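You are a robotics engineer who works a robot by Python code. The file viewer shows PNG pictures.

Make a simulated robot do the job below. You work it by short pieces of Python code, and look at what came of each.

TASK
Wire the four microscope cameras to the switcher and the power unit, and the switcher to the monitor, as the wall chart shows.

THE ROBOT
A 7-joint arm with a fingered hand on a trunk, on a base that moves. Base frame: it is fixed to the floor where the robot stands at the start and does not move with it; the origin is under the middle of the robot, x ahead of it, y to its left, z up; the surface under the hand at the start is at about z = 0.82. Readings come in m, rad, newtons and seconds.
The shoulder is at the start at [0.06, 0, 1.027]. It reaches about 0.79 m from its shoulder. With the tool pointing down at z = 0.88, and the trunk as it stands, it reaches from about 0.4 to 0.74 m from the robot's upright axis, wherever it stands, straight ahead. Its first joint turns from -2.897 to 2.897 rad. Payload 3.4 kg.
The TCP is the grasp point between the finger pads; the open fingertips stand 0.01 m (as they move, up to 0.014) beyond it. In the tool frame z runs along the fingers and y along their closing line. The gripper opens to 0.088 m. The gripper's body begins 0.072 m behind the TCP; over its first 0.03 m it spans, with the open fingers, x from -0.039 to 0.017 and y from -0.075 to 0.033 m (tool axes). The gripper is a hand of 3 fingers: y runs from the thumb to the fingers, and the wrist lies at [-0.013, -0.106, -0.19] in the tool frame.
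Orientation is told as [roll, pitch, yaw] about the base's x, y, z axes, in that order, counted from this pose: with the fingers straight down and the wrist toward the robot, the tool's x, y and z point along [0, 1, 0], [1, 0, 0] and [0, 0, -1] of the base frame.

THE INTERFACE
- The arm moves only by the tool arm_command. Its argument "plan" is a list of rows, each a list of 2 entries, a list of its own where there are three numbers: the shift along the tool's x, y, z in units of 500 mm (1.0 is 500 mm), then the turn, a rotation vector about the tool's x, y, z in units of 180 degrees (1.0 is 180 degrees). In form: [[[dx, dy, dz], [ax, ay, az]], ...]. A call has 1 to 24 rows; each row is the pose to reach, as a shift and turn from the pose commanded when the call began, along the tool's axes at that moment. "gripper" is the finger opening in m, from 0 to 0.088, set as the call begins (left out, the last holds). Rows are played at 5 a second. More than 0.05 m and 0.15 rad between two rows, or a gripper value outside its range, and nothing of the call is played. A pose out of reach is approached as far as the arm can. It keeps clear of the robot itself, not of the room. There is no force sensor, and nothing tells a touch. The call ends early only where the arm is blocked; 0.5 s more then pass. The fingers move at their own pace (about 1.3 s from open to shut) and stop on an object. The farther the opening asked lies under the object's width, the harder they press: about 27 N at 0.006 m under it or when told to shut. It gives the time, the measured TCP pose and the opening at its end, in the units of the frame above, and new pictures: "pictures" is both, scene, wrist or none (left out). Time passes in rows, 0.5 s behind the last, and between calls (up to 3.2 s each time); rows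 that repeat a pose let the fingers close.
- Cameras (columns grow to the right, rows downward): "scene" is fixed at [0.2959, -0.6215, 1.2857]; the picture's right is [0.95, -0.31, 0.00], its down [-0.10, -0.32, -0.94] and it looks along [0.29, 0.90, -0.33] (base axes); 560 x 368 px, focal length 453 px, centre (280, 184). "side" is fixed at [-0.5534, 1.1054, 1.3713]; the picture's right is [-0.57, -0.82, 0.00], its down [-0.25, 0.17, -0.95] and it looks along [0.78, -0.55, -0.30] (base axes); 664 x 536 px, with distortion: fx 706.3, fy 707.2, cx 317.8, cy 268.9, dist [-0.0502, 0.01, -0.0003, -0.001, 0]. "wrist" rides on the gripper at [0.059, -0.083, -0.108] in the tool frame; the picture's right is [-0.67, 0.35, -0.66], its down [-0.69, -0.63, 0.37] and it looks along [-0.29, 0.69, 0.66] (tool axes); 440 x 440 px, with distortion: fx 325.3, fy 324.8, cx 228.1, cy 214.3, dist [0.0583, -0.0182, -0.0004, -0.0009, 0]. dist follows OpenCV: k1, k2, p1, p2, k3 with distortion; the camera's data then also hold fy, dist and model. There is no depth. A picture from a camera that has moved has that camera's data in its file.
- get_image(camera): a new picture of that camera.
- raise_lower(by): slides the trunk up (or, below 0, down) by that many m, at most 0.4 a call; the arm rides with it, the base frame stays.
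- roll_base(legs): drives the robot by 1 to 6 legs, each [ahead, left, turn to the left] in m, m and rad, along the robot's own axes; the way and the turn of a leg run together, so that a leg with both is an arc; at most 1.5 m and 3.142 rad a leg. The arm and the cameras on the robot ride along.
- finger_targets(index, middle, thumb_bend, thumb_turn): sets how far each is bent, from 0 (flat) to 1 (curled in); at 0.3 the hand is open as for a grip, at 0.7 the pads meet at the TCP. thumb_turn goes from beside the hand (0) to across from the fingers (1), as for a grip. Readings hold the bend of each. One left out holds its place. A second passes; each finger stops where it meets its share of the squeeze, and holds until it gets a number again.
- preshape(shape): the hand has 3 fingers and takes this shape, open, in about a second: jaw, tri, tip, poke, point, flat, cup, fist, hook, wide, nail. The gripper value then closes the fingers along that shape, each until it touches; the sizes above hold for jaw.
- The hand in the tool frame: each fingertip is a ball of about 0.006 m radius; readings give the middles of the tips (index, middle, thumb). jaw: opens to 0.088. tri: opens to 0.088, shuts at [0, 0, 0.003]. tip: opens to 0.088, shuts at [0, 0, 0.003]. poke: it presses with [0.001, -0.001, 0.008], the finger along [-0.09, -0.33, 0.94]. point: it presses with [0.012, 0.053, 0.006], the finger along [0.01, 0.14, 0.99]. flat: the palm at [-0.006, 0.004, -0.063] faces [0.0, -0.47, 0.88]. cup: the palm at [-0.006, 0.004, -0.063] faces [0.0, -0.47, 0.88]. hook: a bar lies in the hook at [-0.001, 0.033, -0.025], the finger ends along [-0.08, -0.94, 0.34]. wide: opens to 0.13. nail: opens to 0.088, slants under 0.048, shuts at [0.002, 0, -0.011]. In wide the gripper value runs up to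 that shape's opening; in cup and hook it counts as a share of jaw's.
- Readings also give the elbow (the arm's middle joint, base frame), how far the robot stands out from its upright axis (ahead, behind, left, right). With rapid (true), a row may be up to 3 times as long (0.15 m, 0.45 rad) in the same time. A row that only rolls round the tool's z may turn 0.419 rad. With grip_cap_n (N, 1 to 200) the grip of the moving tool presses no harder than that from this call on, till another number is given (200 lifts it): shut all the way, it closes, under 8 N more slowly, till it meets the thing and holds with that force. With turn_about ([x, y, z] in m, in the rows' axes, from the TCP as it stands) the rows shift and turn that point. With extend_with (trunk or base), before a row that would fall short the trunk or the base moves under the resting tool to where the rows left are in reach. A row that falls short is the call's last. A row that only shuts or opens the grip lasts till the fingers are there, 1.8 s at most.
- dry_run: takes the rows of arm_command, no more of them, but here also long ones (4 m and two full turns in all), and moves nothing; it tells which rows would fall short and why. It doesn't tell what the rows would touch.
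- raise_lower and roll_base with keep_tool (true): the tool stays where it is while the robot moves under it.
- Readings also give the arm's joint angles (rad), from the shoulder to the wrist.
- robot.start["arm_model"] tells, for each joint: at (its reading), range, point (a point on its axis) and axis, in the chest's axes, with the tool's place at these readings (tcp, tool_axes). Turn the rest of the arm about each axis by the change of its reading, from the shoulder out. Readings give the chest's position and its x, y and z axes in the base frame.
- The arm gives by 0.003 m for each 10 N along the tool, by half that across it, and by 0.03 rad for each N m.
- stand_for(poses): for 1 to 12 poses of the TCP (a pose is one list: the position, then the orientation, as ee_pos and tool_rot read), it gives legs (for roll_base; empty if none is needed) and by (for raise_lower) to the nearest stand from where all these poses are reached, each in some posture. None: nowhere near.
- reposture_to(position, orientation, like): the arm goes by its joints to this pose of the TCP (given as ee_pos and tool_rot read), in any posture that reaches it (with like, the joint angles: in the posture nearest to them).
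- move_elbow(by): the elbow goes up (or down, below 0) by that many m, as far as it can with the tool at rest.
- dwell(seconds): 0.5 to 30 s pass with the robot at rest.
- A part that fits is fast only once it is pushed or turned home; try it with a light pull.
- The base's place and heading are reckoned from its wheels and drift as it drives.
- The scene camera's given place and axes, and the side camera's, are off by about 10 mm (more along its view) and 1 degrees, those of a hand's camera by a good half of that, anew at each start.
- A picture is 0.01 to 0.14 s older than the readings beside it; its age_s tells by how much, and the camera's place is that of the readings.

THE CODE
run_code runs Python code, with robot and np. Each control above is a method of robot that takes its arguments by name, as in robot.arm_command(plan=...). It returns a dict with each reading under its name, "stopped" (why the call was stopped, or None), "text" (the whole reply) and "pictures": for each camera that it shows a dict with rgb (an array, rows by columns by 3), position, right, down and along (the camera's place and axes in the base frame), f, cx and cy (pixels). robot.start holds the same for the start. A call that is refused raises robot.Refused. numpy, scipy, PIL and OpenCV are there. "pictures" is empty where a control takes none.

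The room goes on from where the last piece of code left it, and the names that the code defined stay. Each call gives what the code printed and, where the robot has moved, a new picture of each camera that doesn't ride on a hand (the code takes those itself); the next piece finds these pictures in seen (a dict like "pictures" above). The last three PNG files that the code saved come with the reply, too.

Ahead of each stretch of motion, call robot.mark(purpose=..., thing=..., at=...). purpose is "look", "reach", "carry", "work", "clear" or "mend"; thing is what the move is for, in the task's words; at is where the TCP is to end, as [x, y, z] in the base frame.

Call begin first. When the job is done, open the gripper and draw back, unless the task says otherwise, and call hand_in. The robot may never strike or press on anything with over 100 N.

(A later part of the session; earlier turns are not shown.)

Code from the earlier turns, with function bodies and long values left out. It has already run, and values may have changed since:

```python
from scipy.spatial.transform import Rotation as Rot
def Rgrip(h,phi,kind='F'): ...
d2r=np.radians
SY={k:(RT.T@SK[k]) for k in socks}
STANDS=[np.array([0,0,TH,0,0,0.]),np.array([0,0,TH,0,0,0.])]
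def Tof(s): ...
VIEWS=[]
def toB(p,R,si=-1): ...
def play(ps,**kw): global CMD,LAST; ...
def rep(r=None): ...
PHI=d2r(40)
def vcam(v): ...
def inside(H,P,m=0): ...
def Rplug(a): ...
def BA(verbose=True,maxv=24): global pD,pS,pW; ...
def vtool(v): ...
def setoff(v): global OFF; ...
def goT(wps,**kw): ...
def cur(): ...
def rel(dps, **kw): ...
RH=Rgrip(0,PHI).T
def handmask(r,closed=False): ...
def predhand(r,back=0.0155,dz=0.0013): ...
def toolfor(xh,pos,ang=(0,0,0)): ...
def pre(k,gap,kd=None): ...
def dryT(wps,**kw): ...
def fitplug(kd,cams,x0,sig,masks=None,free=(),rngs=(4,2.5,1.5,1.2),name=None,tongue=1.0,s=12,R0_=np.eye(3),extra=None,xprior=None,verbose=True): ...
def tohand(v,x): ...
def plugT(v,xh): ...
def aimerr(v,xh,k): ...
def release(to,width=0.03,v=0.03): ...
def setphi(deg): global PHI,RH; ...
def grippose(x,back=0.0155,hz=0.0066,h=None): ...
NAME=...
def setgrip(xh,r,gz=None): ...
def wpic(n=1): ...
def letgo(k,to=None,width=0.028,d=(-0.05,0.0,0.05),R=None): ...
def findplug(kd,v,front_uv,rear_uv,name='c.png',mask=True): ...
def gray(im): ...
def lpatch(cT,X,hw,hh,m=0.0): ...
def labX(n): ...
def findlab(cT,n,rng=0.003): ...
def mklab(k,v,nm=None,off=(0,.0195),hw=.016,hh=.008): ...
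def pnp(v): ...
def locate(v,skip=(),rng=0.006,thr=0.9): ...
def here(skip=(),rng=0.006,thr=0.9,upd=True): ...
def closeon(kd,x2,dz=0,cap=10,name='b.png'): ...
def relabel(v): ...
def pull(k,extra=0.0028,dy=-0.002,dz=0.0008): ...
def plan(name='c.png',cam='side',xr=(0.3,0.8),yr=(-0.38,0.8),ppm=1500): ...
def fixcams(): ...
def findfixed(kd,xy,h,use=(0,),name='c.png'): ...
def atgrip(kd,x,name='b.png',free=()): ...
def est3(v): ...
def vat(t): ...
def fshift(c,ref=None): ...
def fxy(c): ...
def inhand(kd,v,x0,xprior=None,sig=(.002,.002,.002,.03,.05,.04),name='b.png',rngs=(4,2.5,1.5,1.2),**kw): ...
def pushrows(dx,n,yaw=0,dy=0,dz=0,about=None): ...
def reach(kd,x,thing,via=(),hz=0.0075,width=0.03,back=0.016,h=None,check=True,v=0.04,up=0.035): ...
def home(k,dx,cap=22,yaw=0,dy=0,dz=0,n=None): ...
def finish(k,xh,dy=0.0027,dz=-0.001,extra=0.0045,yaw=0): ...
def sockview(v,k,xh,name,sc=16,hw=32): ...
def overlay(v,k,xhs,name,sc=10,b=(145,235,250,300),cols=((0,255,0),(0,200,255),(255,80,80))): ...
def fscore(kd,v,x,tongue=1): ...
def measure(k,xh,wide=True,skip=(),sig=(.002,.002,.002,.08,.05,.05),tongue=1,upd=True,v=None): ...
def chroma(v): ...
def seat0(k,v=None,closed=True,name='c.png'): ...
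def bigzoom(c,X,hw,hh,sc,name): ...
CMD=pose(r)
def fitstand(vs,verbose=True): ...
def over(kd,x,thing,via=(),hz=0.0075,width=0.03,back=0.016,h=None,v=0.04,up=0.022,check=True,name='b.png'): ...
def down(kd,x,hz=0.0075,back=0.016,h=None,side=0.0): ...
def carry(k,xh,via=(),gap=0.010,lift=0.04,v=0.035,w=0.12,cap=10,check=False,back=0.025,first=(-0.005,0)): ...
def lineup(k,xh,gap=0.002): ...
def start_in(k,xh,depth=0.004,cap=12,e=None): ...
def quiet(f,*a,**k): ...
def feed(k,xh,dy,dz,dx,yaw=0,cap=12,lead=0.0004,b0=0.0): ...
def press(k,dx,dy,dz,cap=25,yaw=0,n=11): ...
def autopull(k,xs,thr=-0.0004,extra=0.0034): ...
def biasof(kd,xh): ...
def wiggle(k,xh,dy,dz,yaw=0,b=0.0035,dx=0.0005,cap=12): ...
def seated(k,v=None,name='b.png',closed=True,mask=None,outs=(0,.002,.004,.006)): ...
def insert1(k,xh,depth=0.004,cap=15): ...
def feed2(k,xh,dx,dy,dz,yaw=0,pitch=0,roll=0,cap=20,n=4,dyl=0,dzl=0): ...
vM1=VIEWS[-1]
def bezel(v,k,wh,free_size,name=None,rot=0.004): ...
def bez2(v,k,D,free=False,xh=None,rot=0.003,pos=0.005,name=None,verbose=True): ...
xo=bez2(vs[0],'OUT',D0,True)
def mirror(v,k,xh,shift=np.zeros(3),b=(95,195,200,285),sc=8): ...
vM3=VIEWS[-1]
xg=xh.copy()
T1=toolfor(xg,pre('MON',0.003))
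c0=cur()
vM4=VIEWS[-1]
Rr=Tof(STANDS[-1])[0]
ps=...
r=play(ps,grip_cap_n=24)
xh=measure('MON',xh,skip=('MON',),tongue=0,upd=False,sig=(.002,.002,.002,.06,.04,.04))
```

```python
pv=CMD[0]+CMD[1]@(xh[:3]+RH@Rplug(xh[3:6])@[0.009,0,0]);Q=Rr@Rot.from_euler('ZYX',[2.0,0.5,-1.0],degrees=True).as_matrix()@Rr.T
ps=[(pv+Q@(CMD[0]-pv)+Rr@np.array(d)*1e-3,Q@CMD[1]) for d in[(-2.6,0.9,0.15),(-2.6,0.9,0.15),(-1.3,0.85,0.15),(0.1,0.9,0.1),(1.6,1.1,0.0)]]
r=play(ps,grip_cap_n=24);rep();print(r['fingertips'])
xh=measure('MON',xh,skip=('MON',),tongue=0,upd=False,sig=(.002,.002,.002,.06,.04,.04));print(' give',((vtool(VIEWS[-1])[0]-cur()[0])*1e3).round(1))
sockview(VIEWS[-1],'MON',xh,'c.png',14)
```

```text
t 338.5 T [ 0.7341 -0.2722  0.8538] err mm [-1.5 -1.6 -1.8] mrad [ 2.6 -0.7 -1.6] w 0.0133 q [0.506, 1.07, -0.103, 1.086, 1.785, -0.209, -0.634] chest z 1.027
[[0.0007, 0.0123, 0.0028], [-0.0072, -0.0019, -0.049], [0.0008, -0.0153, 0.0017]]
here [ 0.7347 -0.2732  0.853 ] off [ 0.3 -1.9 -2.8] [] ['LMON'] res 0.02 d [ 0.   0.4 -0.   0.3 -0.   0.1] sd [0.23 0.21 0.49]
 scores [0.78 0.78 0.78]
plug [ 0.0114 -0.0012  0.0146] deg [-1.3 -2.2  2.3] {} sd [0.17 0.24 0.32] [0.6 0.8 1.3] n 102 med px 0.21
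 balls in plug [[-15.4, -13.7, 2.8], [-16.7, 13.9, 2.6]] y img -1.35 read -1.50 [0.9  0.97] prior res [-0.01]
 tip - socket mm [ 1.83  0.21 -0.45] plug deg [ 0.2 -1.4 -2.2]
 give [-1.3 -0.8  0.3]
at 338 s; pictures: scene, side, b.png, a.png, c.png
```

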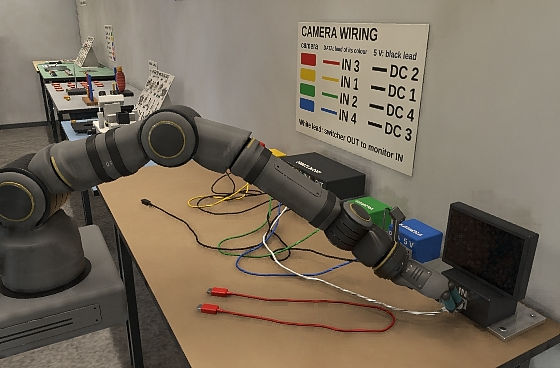

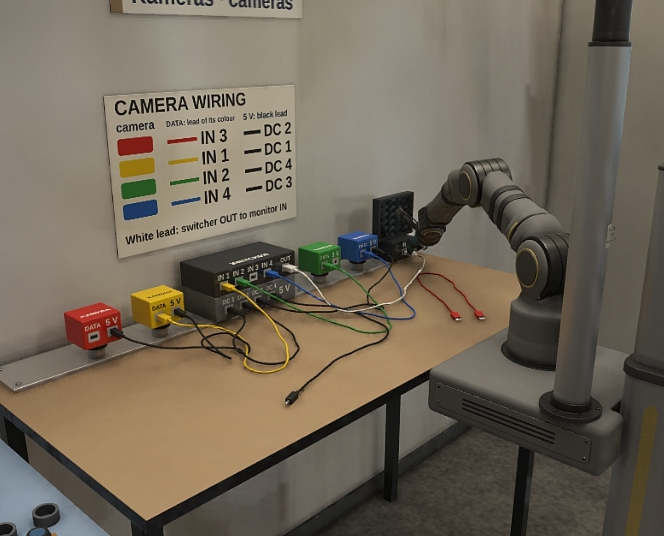

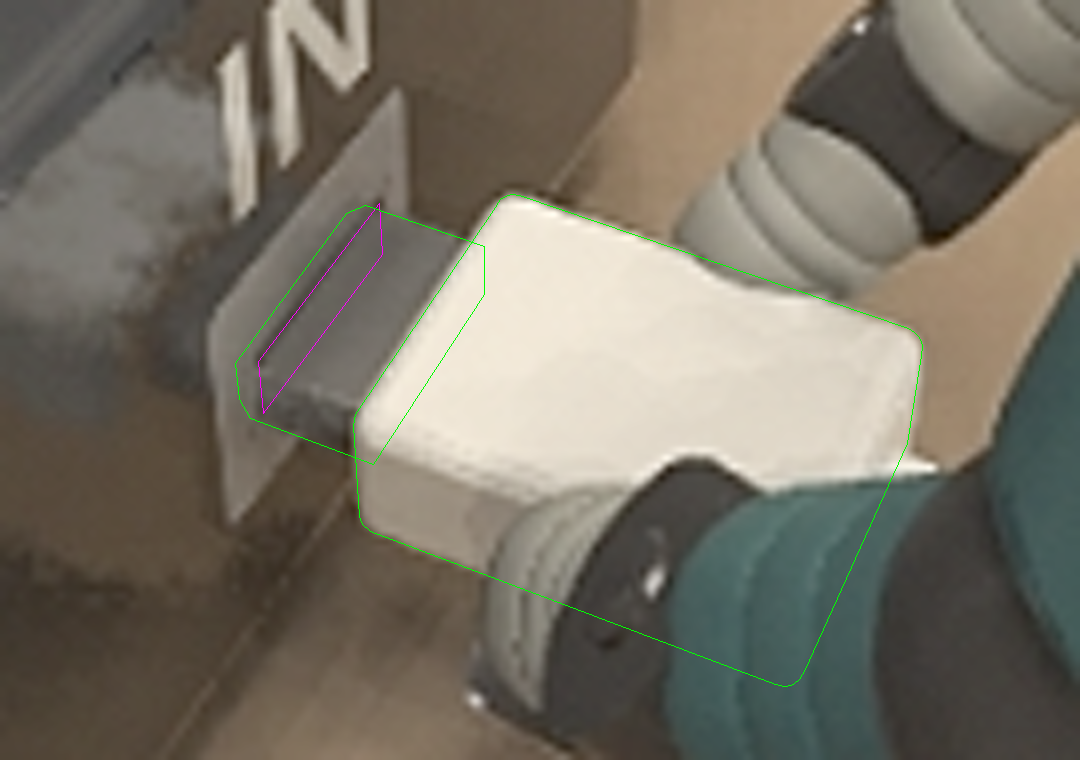

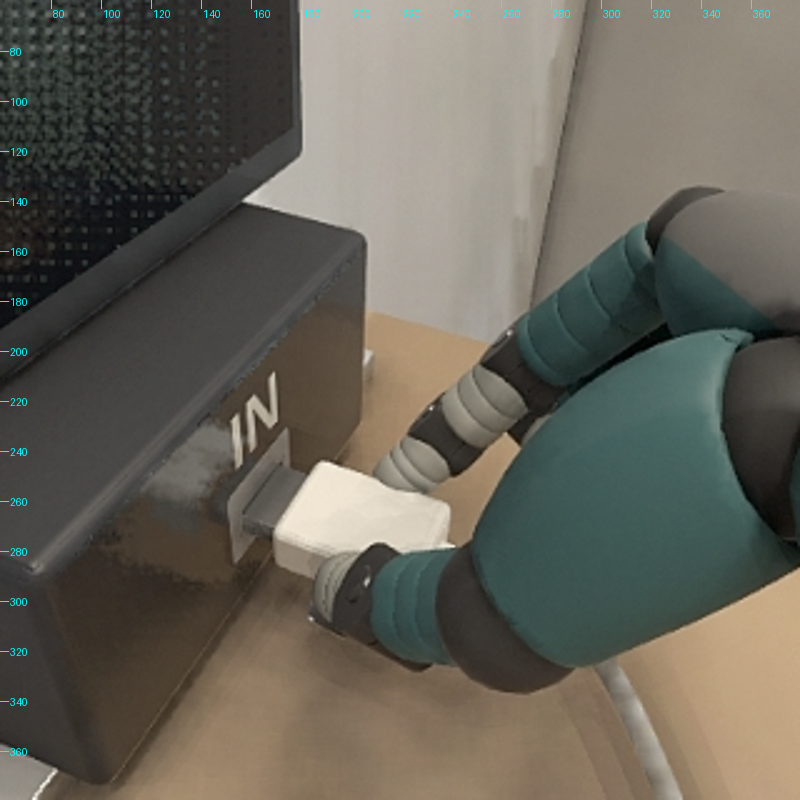

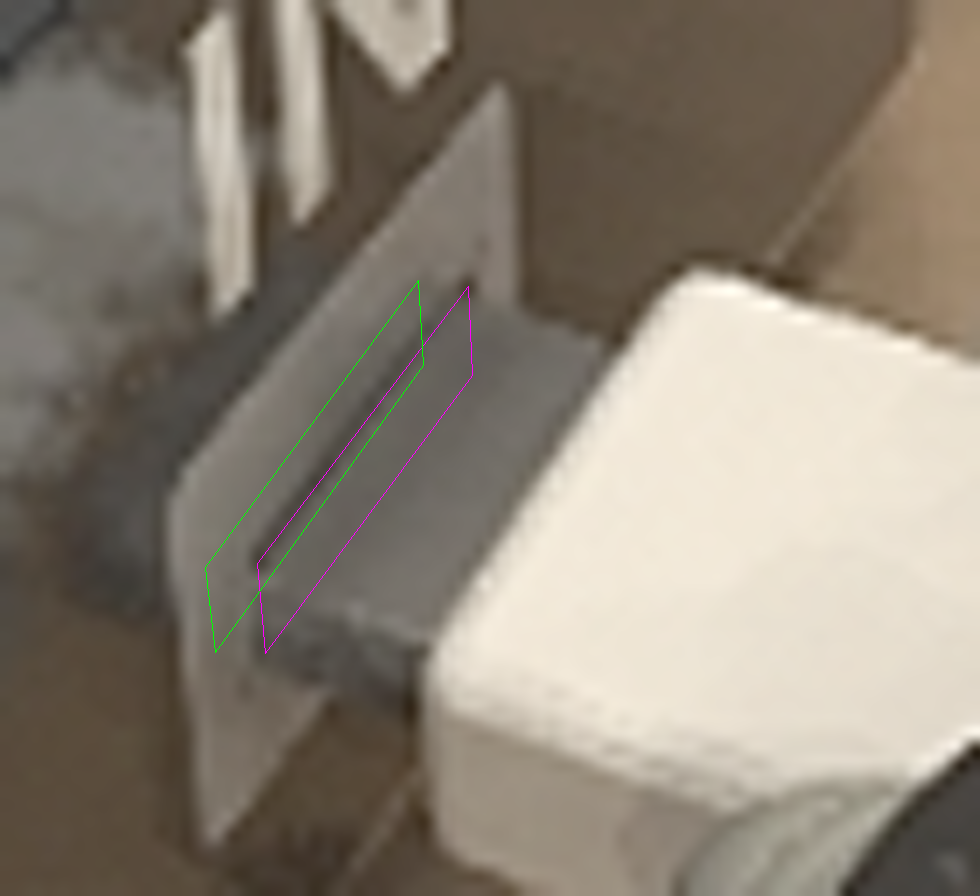

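```python
xs=press('MON',0.0072+0.0054,dy=0.0015,dz=-0.0007)
xs=autopull('MON',xs,extra=0.004,thr=-0.0005)
```

```text
t 341.2 T [ 0.7418 -0.2729  0.854 ] err mm [-6.5 -3.8 -0.9] mrad [ 1.6  1.3 -7.8] w 0.0111 q [0.545, 1.107, -0.019, 1.009, 1.841, -0.265, -0.754] chest z 1.0257
[[-0.0001, 0.0116, 0.0036], [-0.0072, -0.0019, -0.049], [-0.0015, -0.0132, 0.0024]]
here [ 0.7426 -0.2743  0.8539] off [ 0.3 -1.9 -2.8] [] ['LMON'] res 0.01 d [-0.2 -0.3  0.  -0.2  0.1 -0. ] sd [0.22 0.21 0.5 ]
 tips - socket [[-14.9, -13.9, 2.0], [-17.2, 10.8, 0.0]] give [-6.  -3.3  1.9]
 seat MON face - panel mm [-2.09 -0.16  0.15] deg [6.8 2.1 2.2] score 0.88
NOT HOME
at 341 s; pictures: scene, side, a.png, b.png
```

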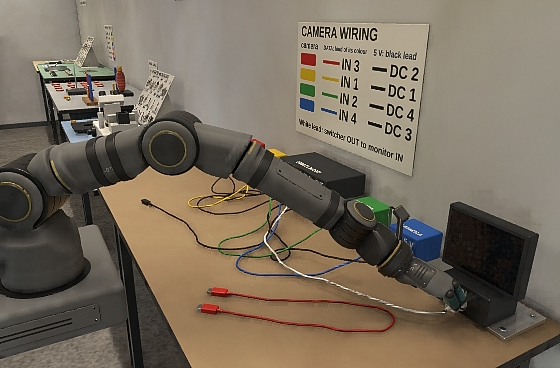

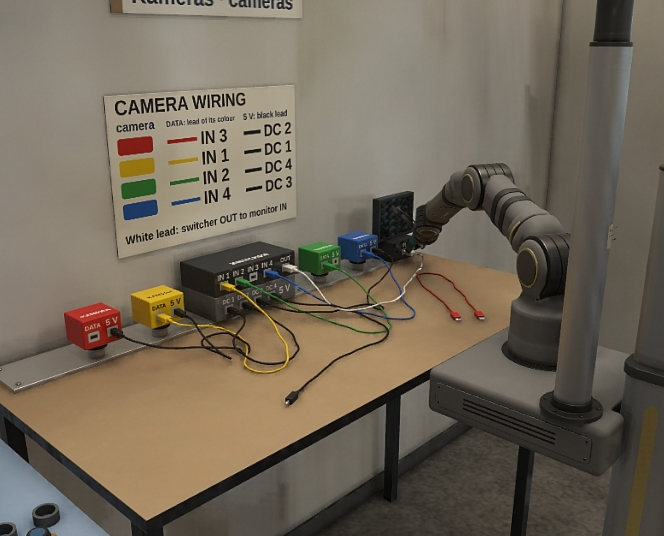

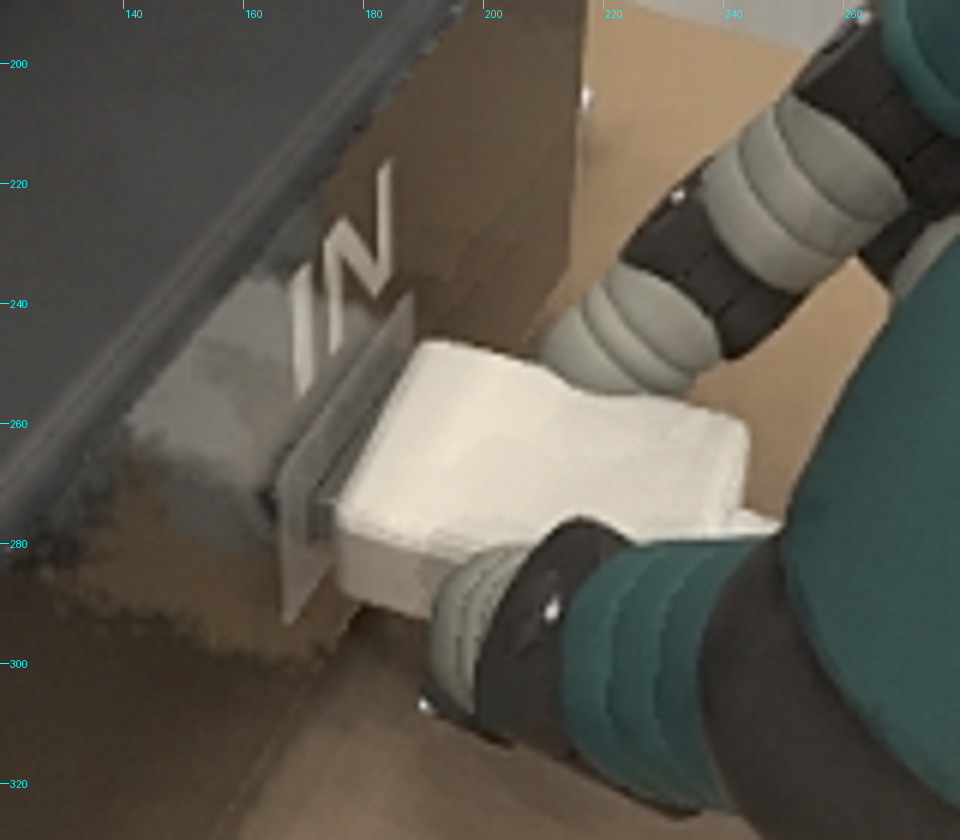

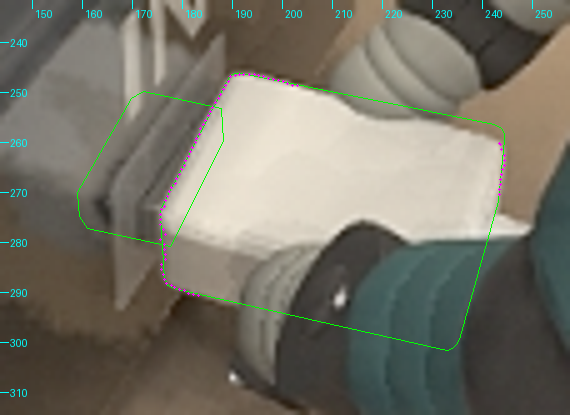

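```python
xs=home('MON',0.0015,cap=25,yaw=-1.5,dy=0.0022,dz=-0.0002,n=4)
print('give',((vtool(VIEWS[-1])[0]-cur()[0])*1e3).round(1))
```

```text
t 342.3 T [ 0.7439 -0.2709  0.854 ] err mm [-5.9 -4.5 -0.7] mrad [-3.3  2.3 -7.7] w 0.0112 q [0.527, 1.11, -0.03, 1.004, 1.841, -0.297, -0.726] chest z 1.0257
[[0.0001, 0.013, 0.0041], [-0.0072, -0.0019, -0.049], [-0.0035, -0.0114, 0.0]]
here [ 0.743  -0.2727  0.8547] off [ 0.3 -1.9 -2.8] [] ['LMON'] res 0.03 d [ 0.3  0.6 -0.   0.5 -0.3  0.1] sd [0.23 0.21 0.5 ]
 tips - socket [[-14.3, -13.8, 2.7], [-19.6, 10.6, 1.4]]
 seat MON face - panel mm [-1.77 -0.08  0.31] deg [ 3.9 -0.2 -1.3] score 0.9
give [-7.1 -4.5  2.9]
at 342 s; pictures: scene, side, a.png, b.png
```

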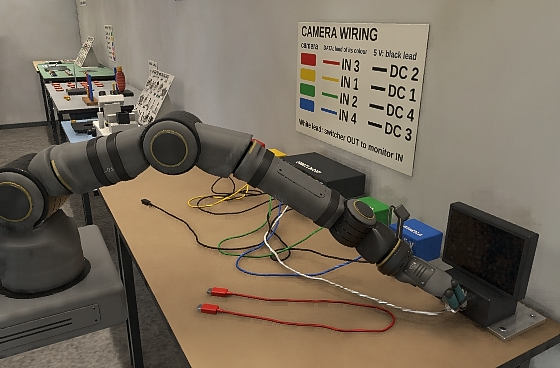

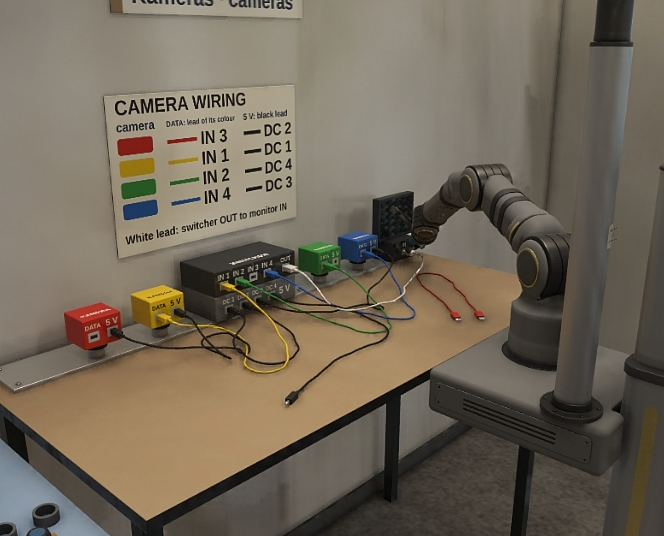

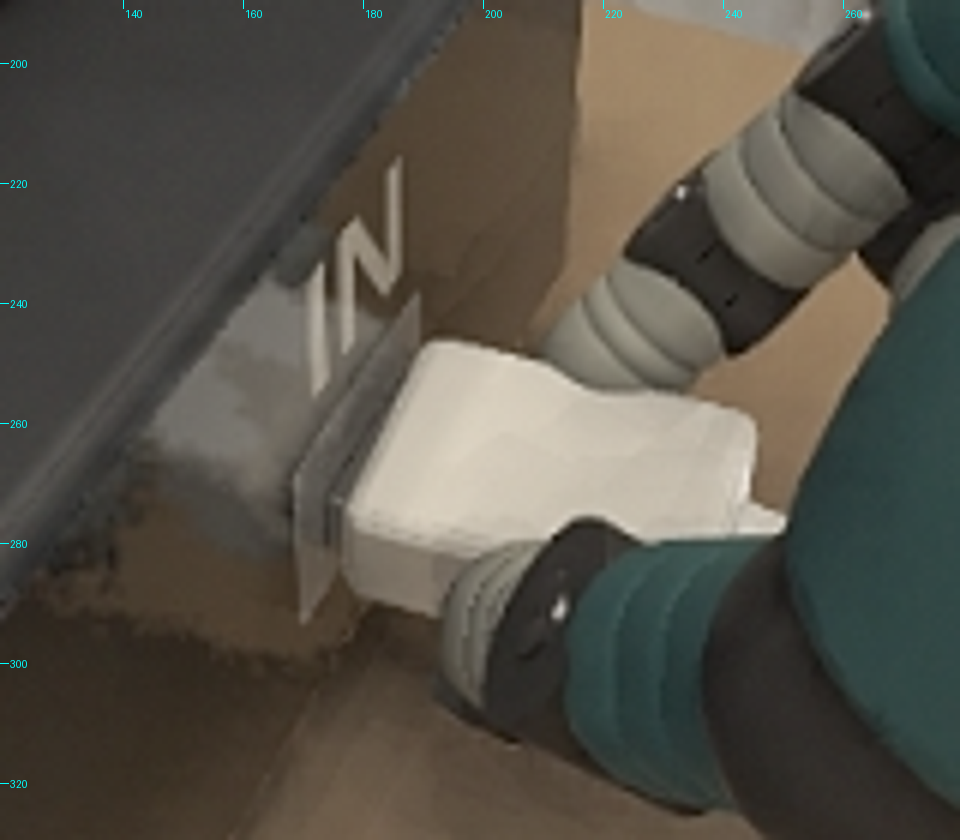

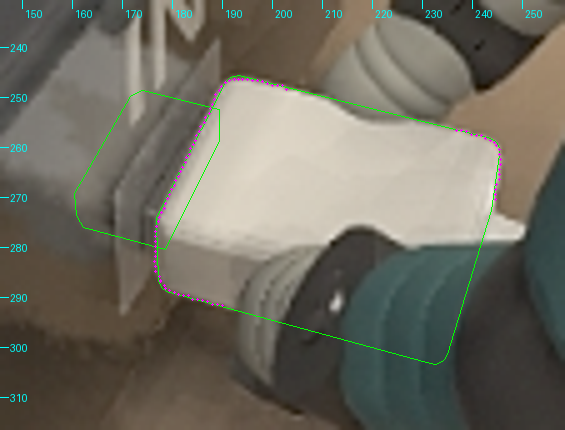

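```python
xs=home('MON',0.002,cap=27,yaw=-1.0,dy=0.003,dz=-0.0004,n=4)
print('give',((vtool(VIEWS[-1])[0]-cur()[0])*1e3).round(1))
```

```text
t 343.4 T [ 0.7457 -0.2688  0.8536] err mm [-6.  -5.7 -0.7] mrad [-2.2  6.3 -4.6] w 0.012 q [0.524, 1.115, -0.016, 0.991, 1.854, -0.325, -0.737] chest z 1.0257
[[-0.0005, 0.0136, 0.004], [-0.0072, -0.0019, -0.049], [-0.0016, -0.0116, 0.0015]]
here [ 0.7445 -0.271   0.8542] off [ 0.3 -1.9 -2.8] [] [] res 0 d [0. 0. 0. 0. 0. 0.] sd [0.8 0.8 0.8]
 tips - socket [[-13.6, -12.7, 1.8], [-15.5, 12.5, 1.0]]
 seat MON face - panel mm [-0.53  0.13  0.1 ] deg [ 1.7 -0.3 -1.1] score 0.96
give [-7.6 -6.   2.7]
at 343 s; pictures: scene, side, a.png, b.png
```

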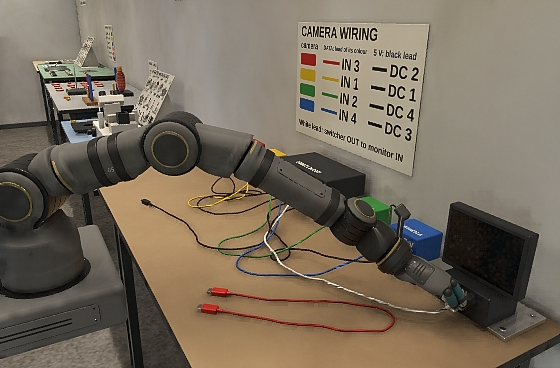

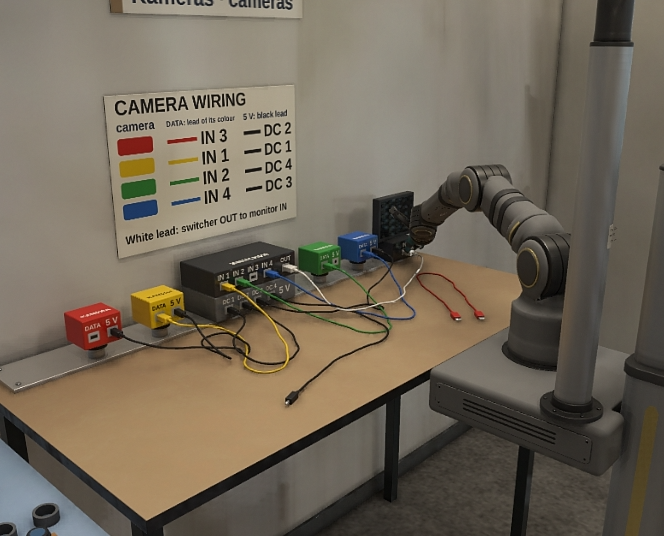

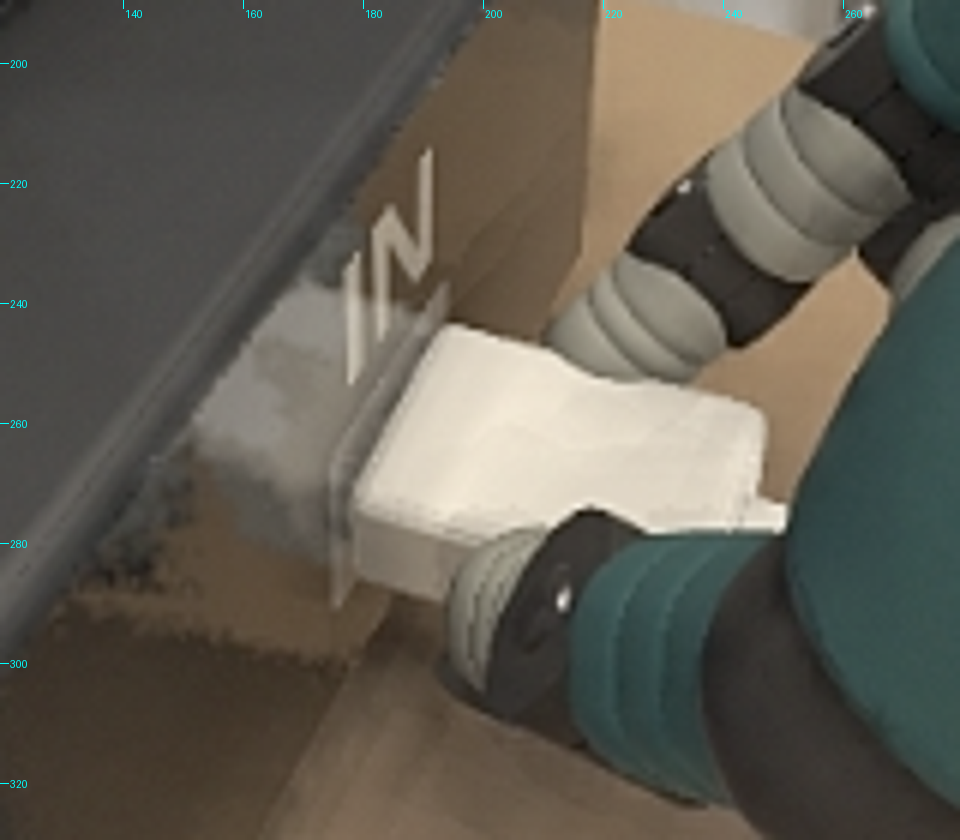

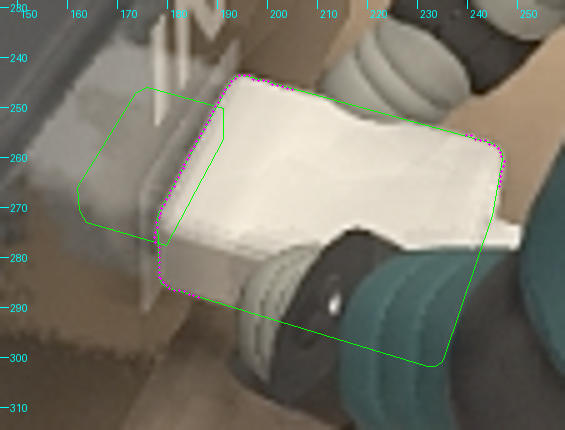

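```python
v=VIEWS[-1]
for rg in (0.003,0.006): print(findlab(vcam(v),'LMON',rg))
print(findlab(vcam(VIEWS[-2]),'LMON',0.002))
```

```text
(array([184.546 , 232.7061]), 0.7867305278778076, np.float64(-0.0008887502104043961), np.float64(-0.000833710603415966), np.float64(0.7142539006156752))
(array([184.546 , 232.7061]), 0.7867305278778076, np.float64(-0.0008887502104043961), np.float64(-0.000833710603415966), np.float64(0.7142539006156752))
(array([178.9552, 234.8366]), 0.82442307472229, np.float64(3.362911194562912e-05), np.float64(1.8890608102083205e-05), np.float64(0.7746804931194341))
at 343 s; pictures: none, as the robot has not moved
```

```python
def relocM(v):
    f=findlab(vcam(v),'LMON',0.004);v['l']={'LMON':f[0]};pnp(v);print('LMON',round(f[1],2),(v['d']*1e3).round(1))
relocM(v);xs=seated('MON',v);print('give',((vtool(v)[0]-cur()[0])*1e3).round(1))
xo_=seated('OUT',[w for w in VIEWS if abs(vtool(w)[0][0]-0.7432)<0.0001 and abs(vtool(w)[0][1]-0.1639)<0.0002][0],name='c.png')
```

```text
LMON 0.79 [ 0.1 -0.4  0.  -0.3 -0.1 -0. ]
 seat MON face - panel mm [-0.17  0.2   0.09] deg [ 1.6 -0.3 -1.2] score 0.96
give [-7.2 -5.9  2.7]
 seat OUT face - panel mm [-0.02 -0.03  0.39] deg [-1.1  1.4 -4.2] score 0.85
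at 343 s; pictures: b.png, c.png
```

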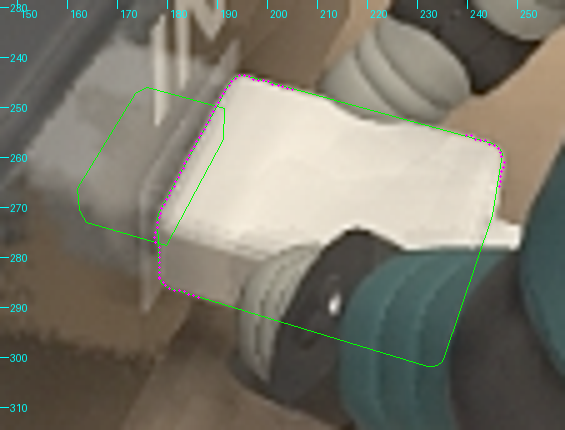

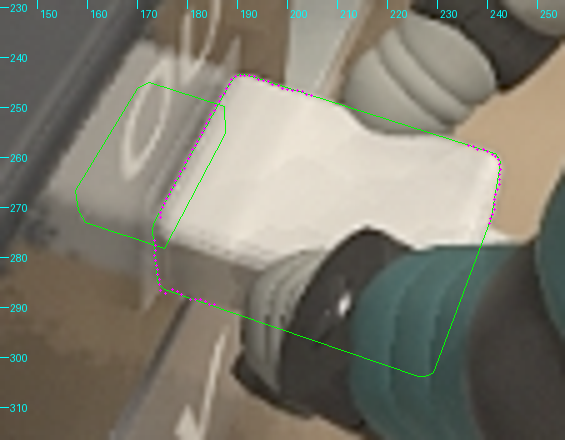

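```python
xs=pull('MON',extra=0.004,dy=-0.0068,dz=0.0024)
v=VIEWS[-1]
if not v['l']: relocM(v);xs=seated('MON',v)
print('PULLED give',((vtool(v)[0]-cur()[0])*1e3).round(1))
```

```text
t 344.3 T [ 0.7408 -0.2709  0.8532] err mm [ 0.2 -1.1 -3.5] mrad [ 3.8  5.2 -4.5] w 0.014 q [0.522, 1.094, -0.038, 1.033, 1.831, -0.298, -0.698] chest z 1.0261
[[0.0075, 0.012, 0.0042], [-0.0072, -0.0019, -0.049], [0.0019, -0.0138, 0.0024]]
here [ 0.7403 -0.2726  0.8529] off [ 0.3 -1.9 -2.8] [] ['LMON'] res 0.03 d [-0.4  0.5 -0.1  0.4  0.4  0. ] sd [0.23 0.21 0.5 ]
 seat MON face - panel mm [-0.01  0.42  0.39] deg [ 1.4  0.8 -0.3] score 0.78
PULLED give [-0.5 -0.8 -1. ]
at 344 s; pictures: scene, side, a.png, b.png
```

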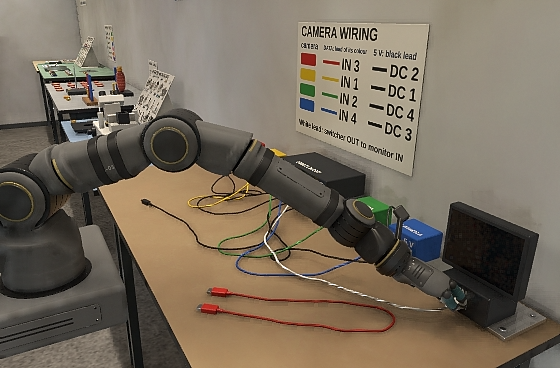

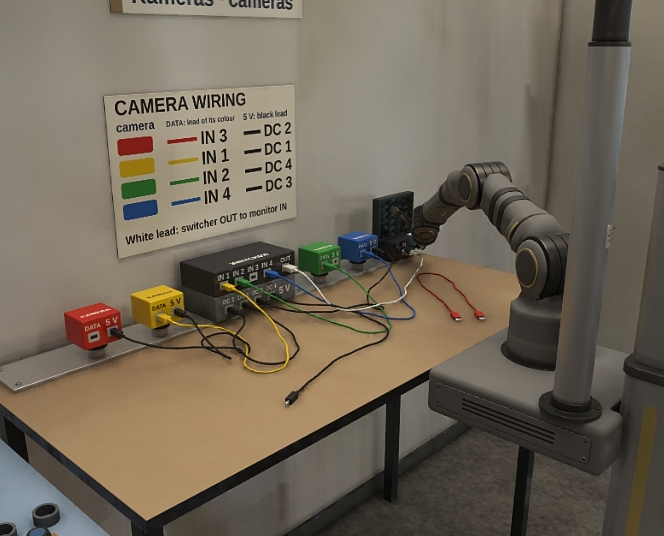

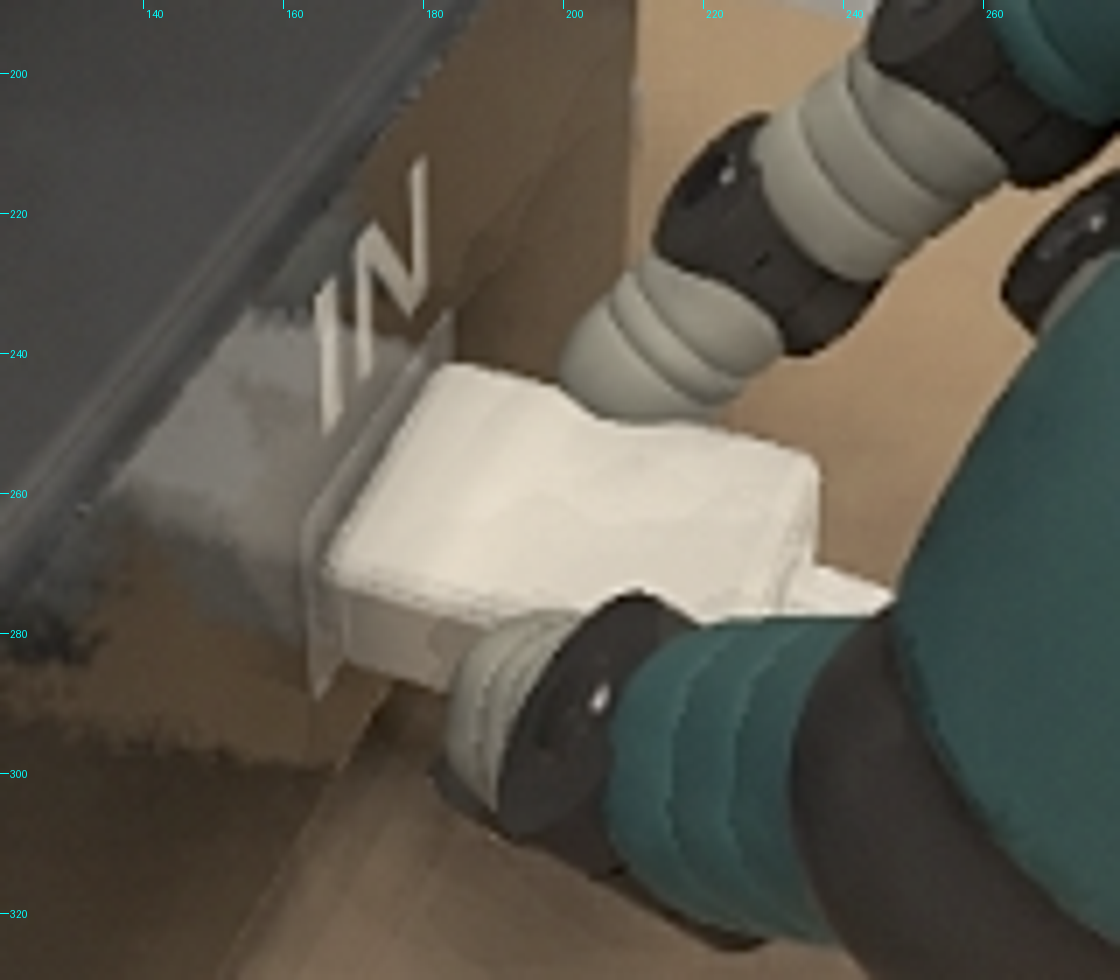

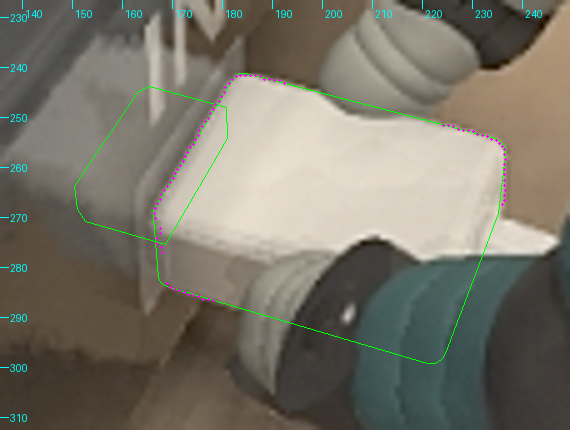

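```python
v=letgo('MON',d=(-0.06,0.008,0.06),width=0.032,R=Rgrip(d2r(10),PHI))
plan('c.png','side',xr=(0.3,0.8),yr=(-0.3,0.7),ppm=1400)
```

```text
t 346.8 T [ 0.6811 -0.263   0.9155] err mm [ 0.6 -1.2 -1.2] mrad [-2.9 -1.4  0.6] w 0.032 q [0.852, 0.766, 0.243, 1.414, 1.876, -0.101, -1.033] chest z 1.0277
here [ 0.6808 -0.2635  0.9154] off [ 0.3 -1.7 -1.3] [] ['LMON'] res 0.05 d [ 1.   0.5  0.2  0.2 -0.6  0.1] sd [0.33 0.33 0.49]
 seat MON face - panel mm [-0.42  0.33  0.1 ] deg [-1.8  0.6 -1.7] score 0.9
at 347 s; pictures: scene, side, a.png, b.png, c.png
```

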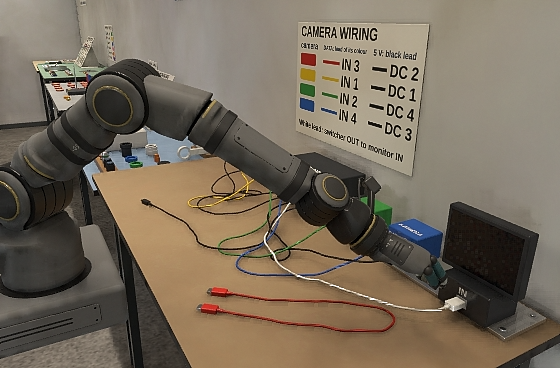

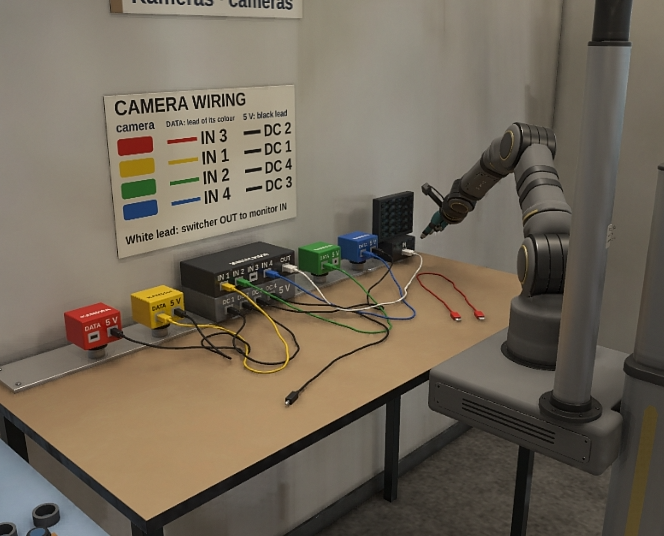

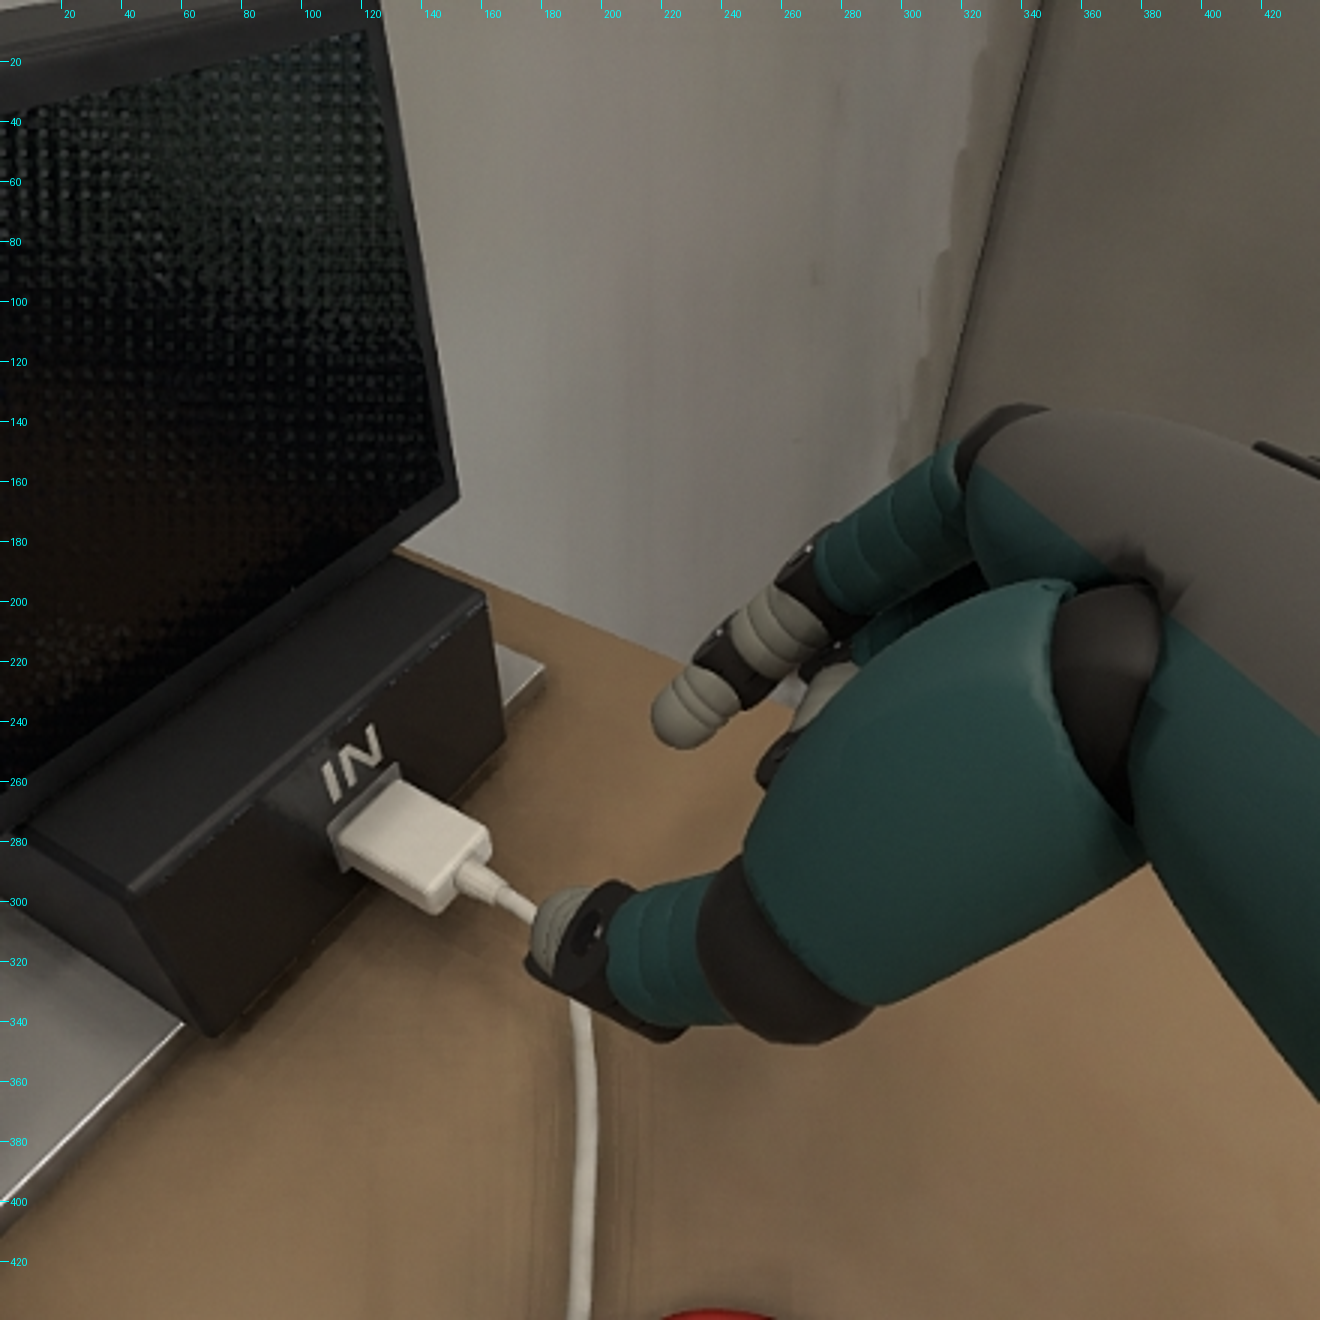

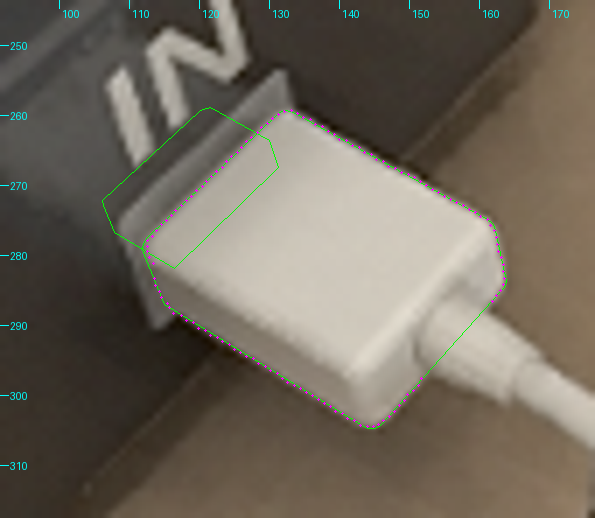

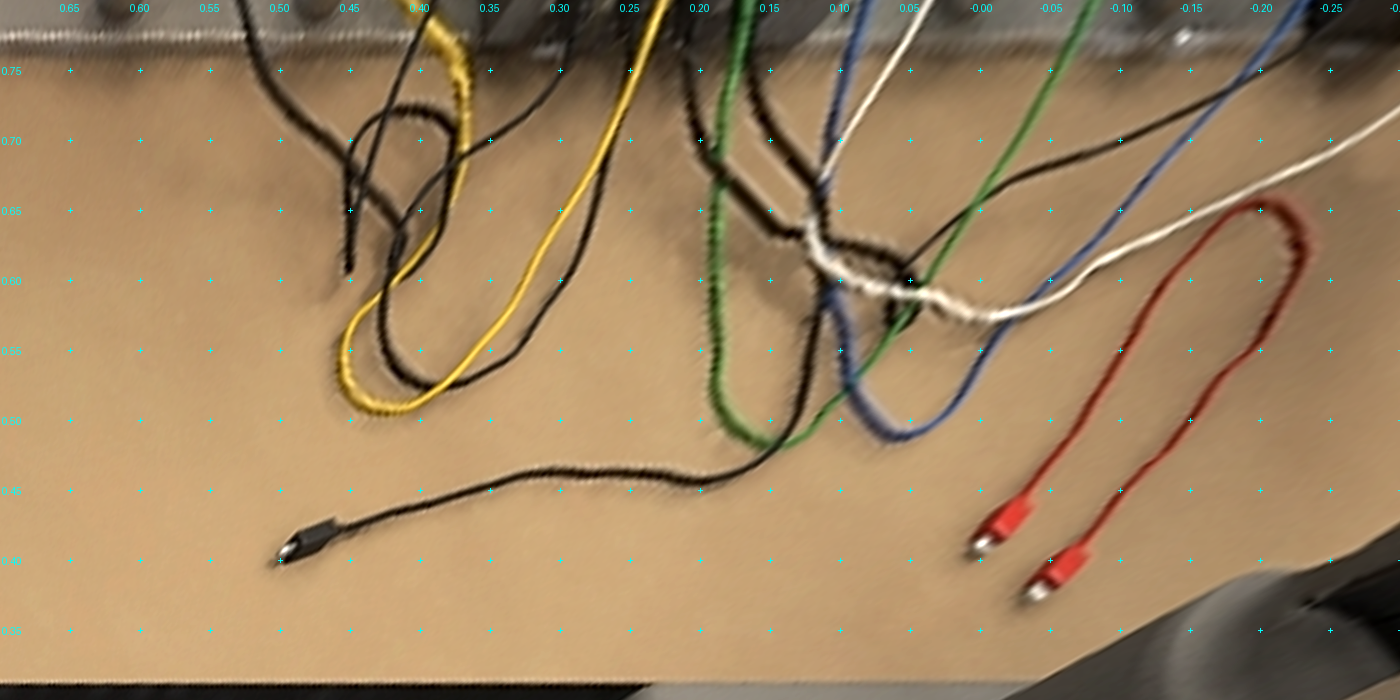

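```python
xCb=findfixed('dc',(0.408,0.491),116,use=(0,1),name='c.png')
OFF=(np.array([-.0005,-.0013,-.0018]),np.eye(3))
G=grippose(xCb,0.017,0.0075,None)
via=[(np.array([0.55,0.10,0.97]),Rgrip(d2r(60),PHI)),(np.array([0.43,0.42,0.90]),Rgrip(xCb[3]-0.1,PHI))]
W=via+[(G[0]+[0,0,0.024]-0.008*G[1][:,2],G[1]),G]
dryT(W)
dryT(W+[(G[0]+[0,0,0.05],G[1]),(np.array([0.55,0.25,0.94]),Rgrip(d2r(55),PHI)),(np.array([0.68,0.02,0.90]),Rgrip(d2r(5),PHI)),(np.array([0.748,0,0.885]),Rgrip(0,PHI+d2r(-5)))])
```

```text
plug [0.4079 0.4926 0.8263] deg [110.2  -0.   -0. ] {} sd [0.52 0.69 0.19] [1.6 0.1 0.1] n 54 med px 0.13
22 would fall short: row 13, 14, 15, 16, 17, 18, 19, 20, 21 (row 13: joint 4 at its end (1 is at the shoulder); short by 0.021 m and 0.035 rad; another posture of the arm reaches the last pose; with extend_with the robot looks for a place from which the rows are in reach)
fingertips at the last pose, as now bent (base frame): [[0.34, 0.555, 0.829], [0.335, 0.513, 0.856], [0.302, 0.533, 0.83]]
24 would fall short: row 9, 10, 11, 12, 13, 14 (row 9: joint 4 at its end (1 is at the shoulder); short by 0.068 m and 0.14 rad; another posture of the arm reaches the last pose; with extend_with the robot looks for a place from which the rows are in reach)
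fingertips at the last pose, as now bent (base frame): [[0.741, 0.114, 0.883], [0.705, 0.133, 0.913], [0.732, 0.157, 0.884]]
at 347 s; pictures: scene, side, c.png
```

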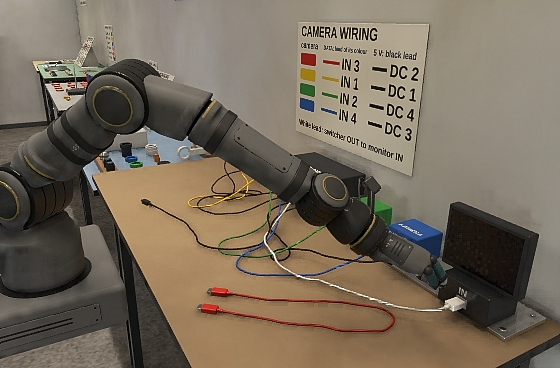

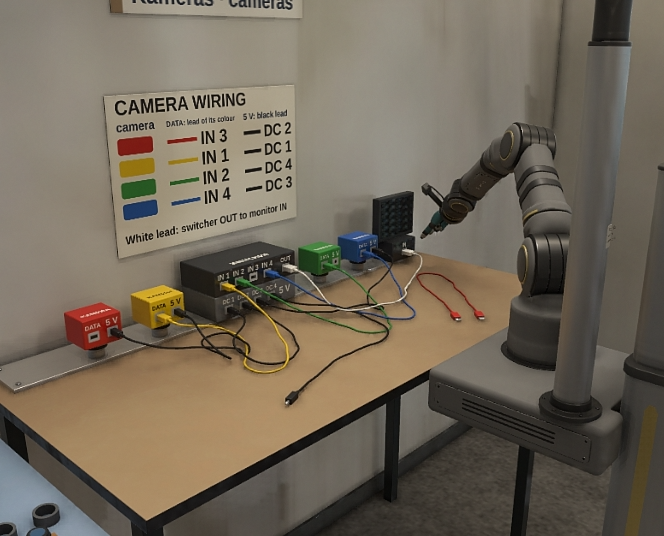

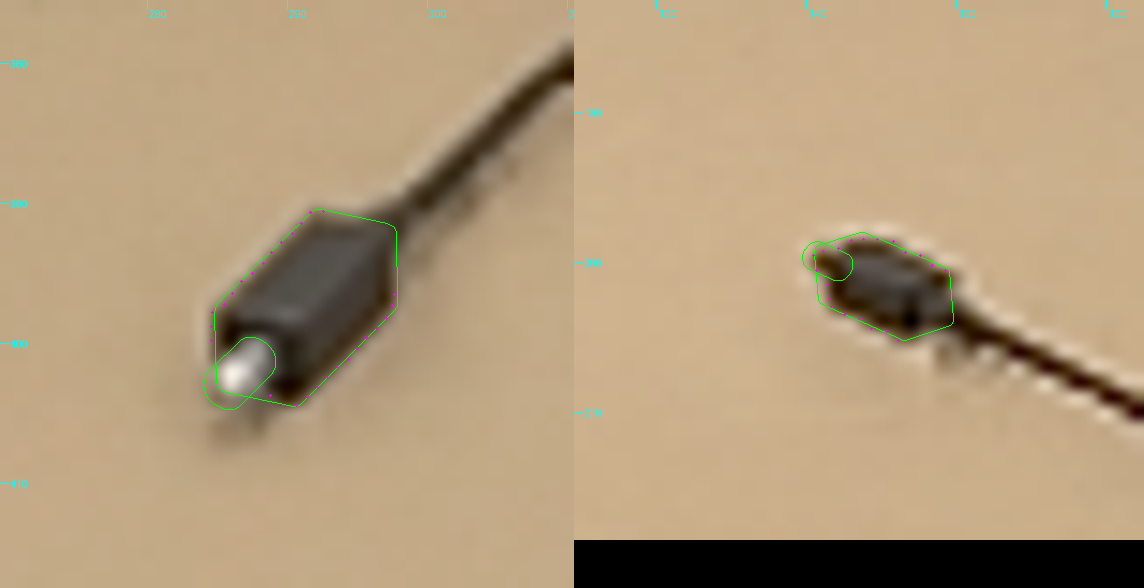

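```python
via=[(np.array([0.63,0.10,0.96]),Rgrip(d2r(42),PHI)),(np.array([0.54,0.41,0.925]),Rgrip(d2r(82),PHI))]
W=via+[(G[0]+[0,0,0.024]-0.008*G[1][:,2],G[1]),G]
for p,R in W: 
    w=p+R@np.array([-0.013,-0.106,-0.19]);print(w.round(3),np.linalg.norm(w-[0.152,0.13,1.027]).round(3))
dryT(W)
dryT(W+[(G[0]+[0.015,0,0.05],G[1]),(np.array([0.56,0.36,0.93]),Rgrip(d2r(68),PHI)),(np.array([0.68,0.03,0.90]),Rgrip(d2r(8),PHI)),(np.array([0.748,0,0.885]),Rgrip(0,PHI+d2r(-5)))])
```

```text
[0.457 0.087 1.092] 0.315
[0.416 0.289 1.057] 0.31
[0.364 0.305 0.993] 0.277
[0.362 0.31  0.963] 0.284
23 every row is in reach
fingertips at the last pose, as now bent (base frame): [[0.34, 0.555, 0.829], [0.335, 0.513, 0.856], [0.302, 0.533, 0.83]]
24 every row is in reach
fingertips at the last pose, as now bent (base frame): [[0.741, 0.114, 0.883], [0.705, 0.133, 0.913], [0.732, 0.157, 0.884]]
at 347 s; pictures: scene, side
```

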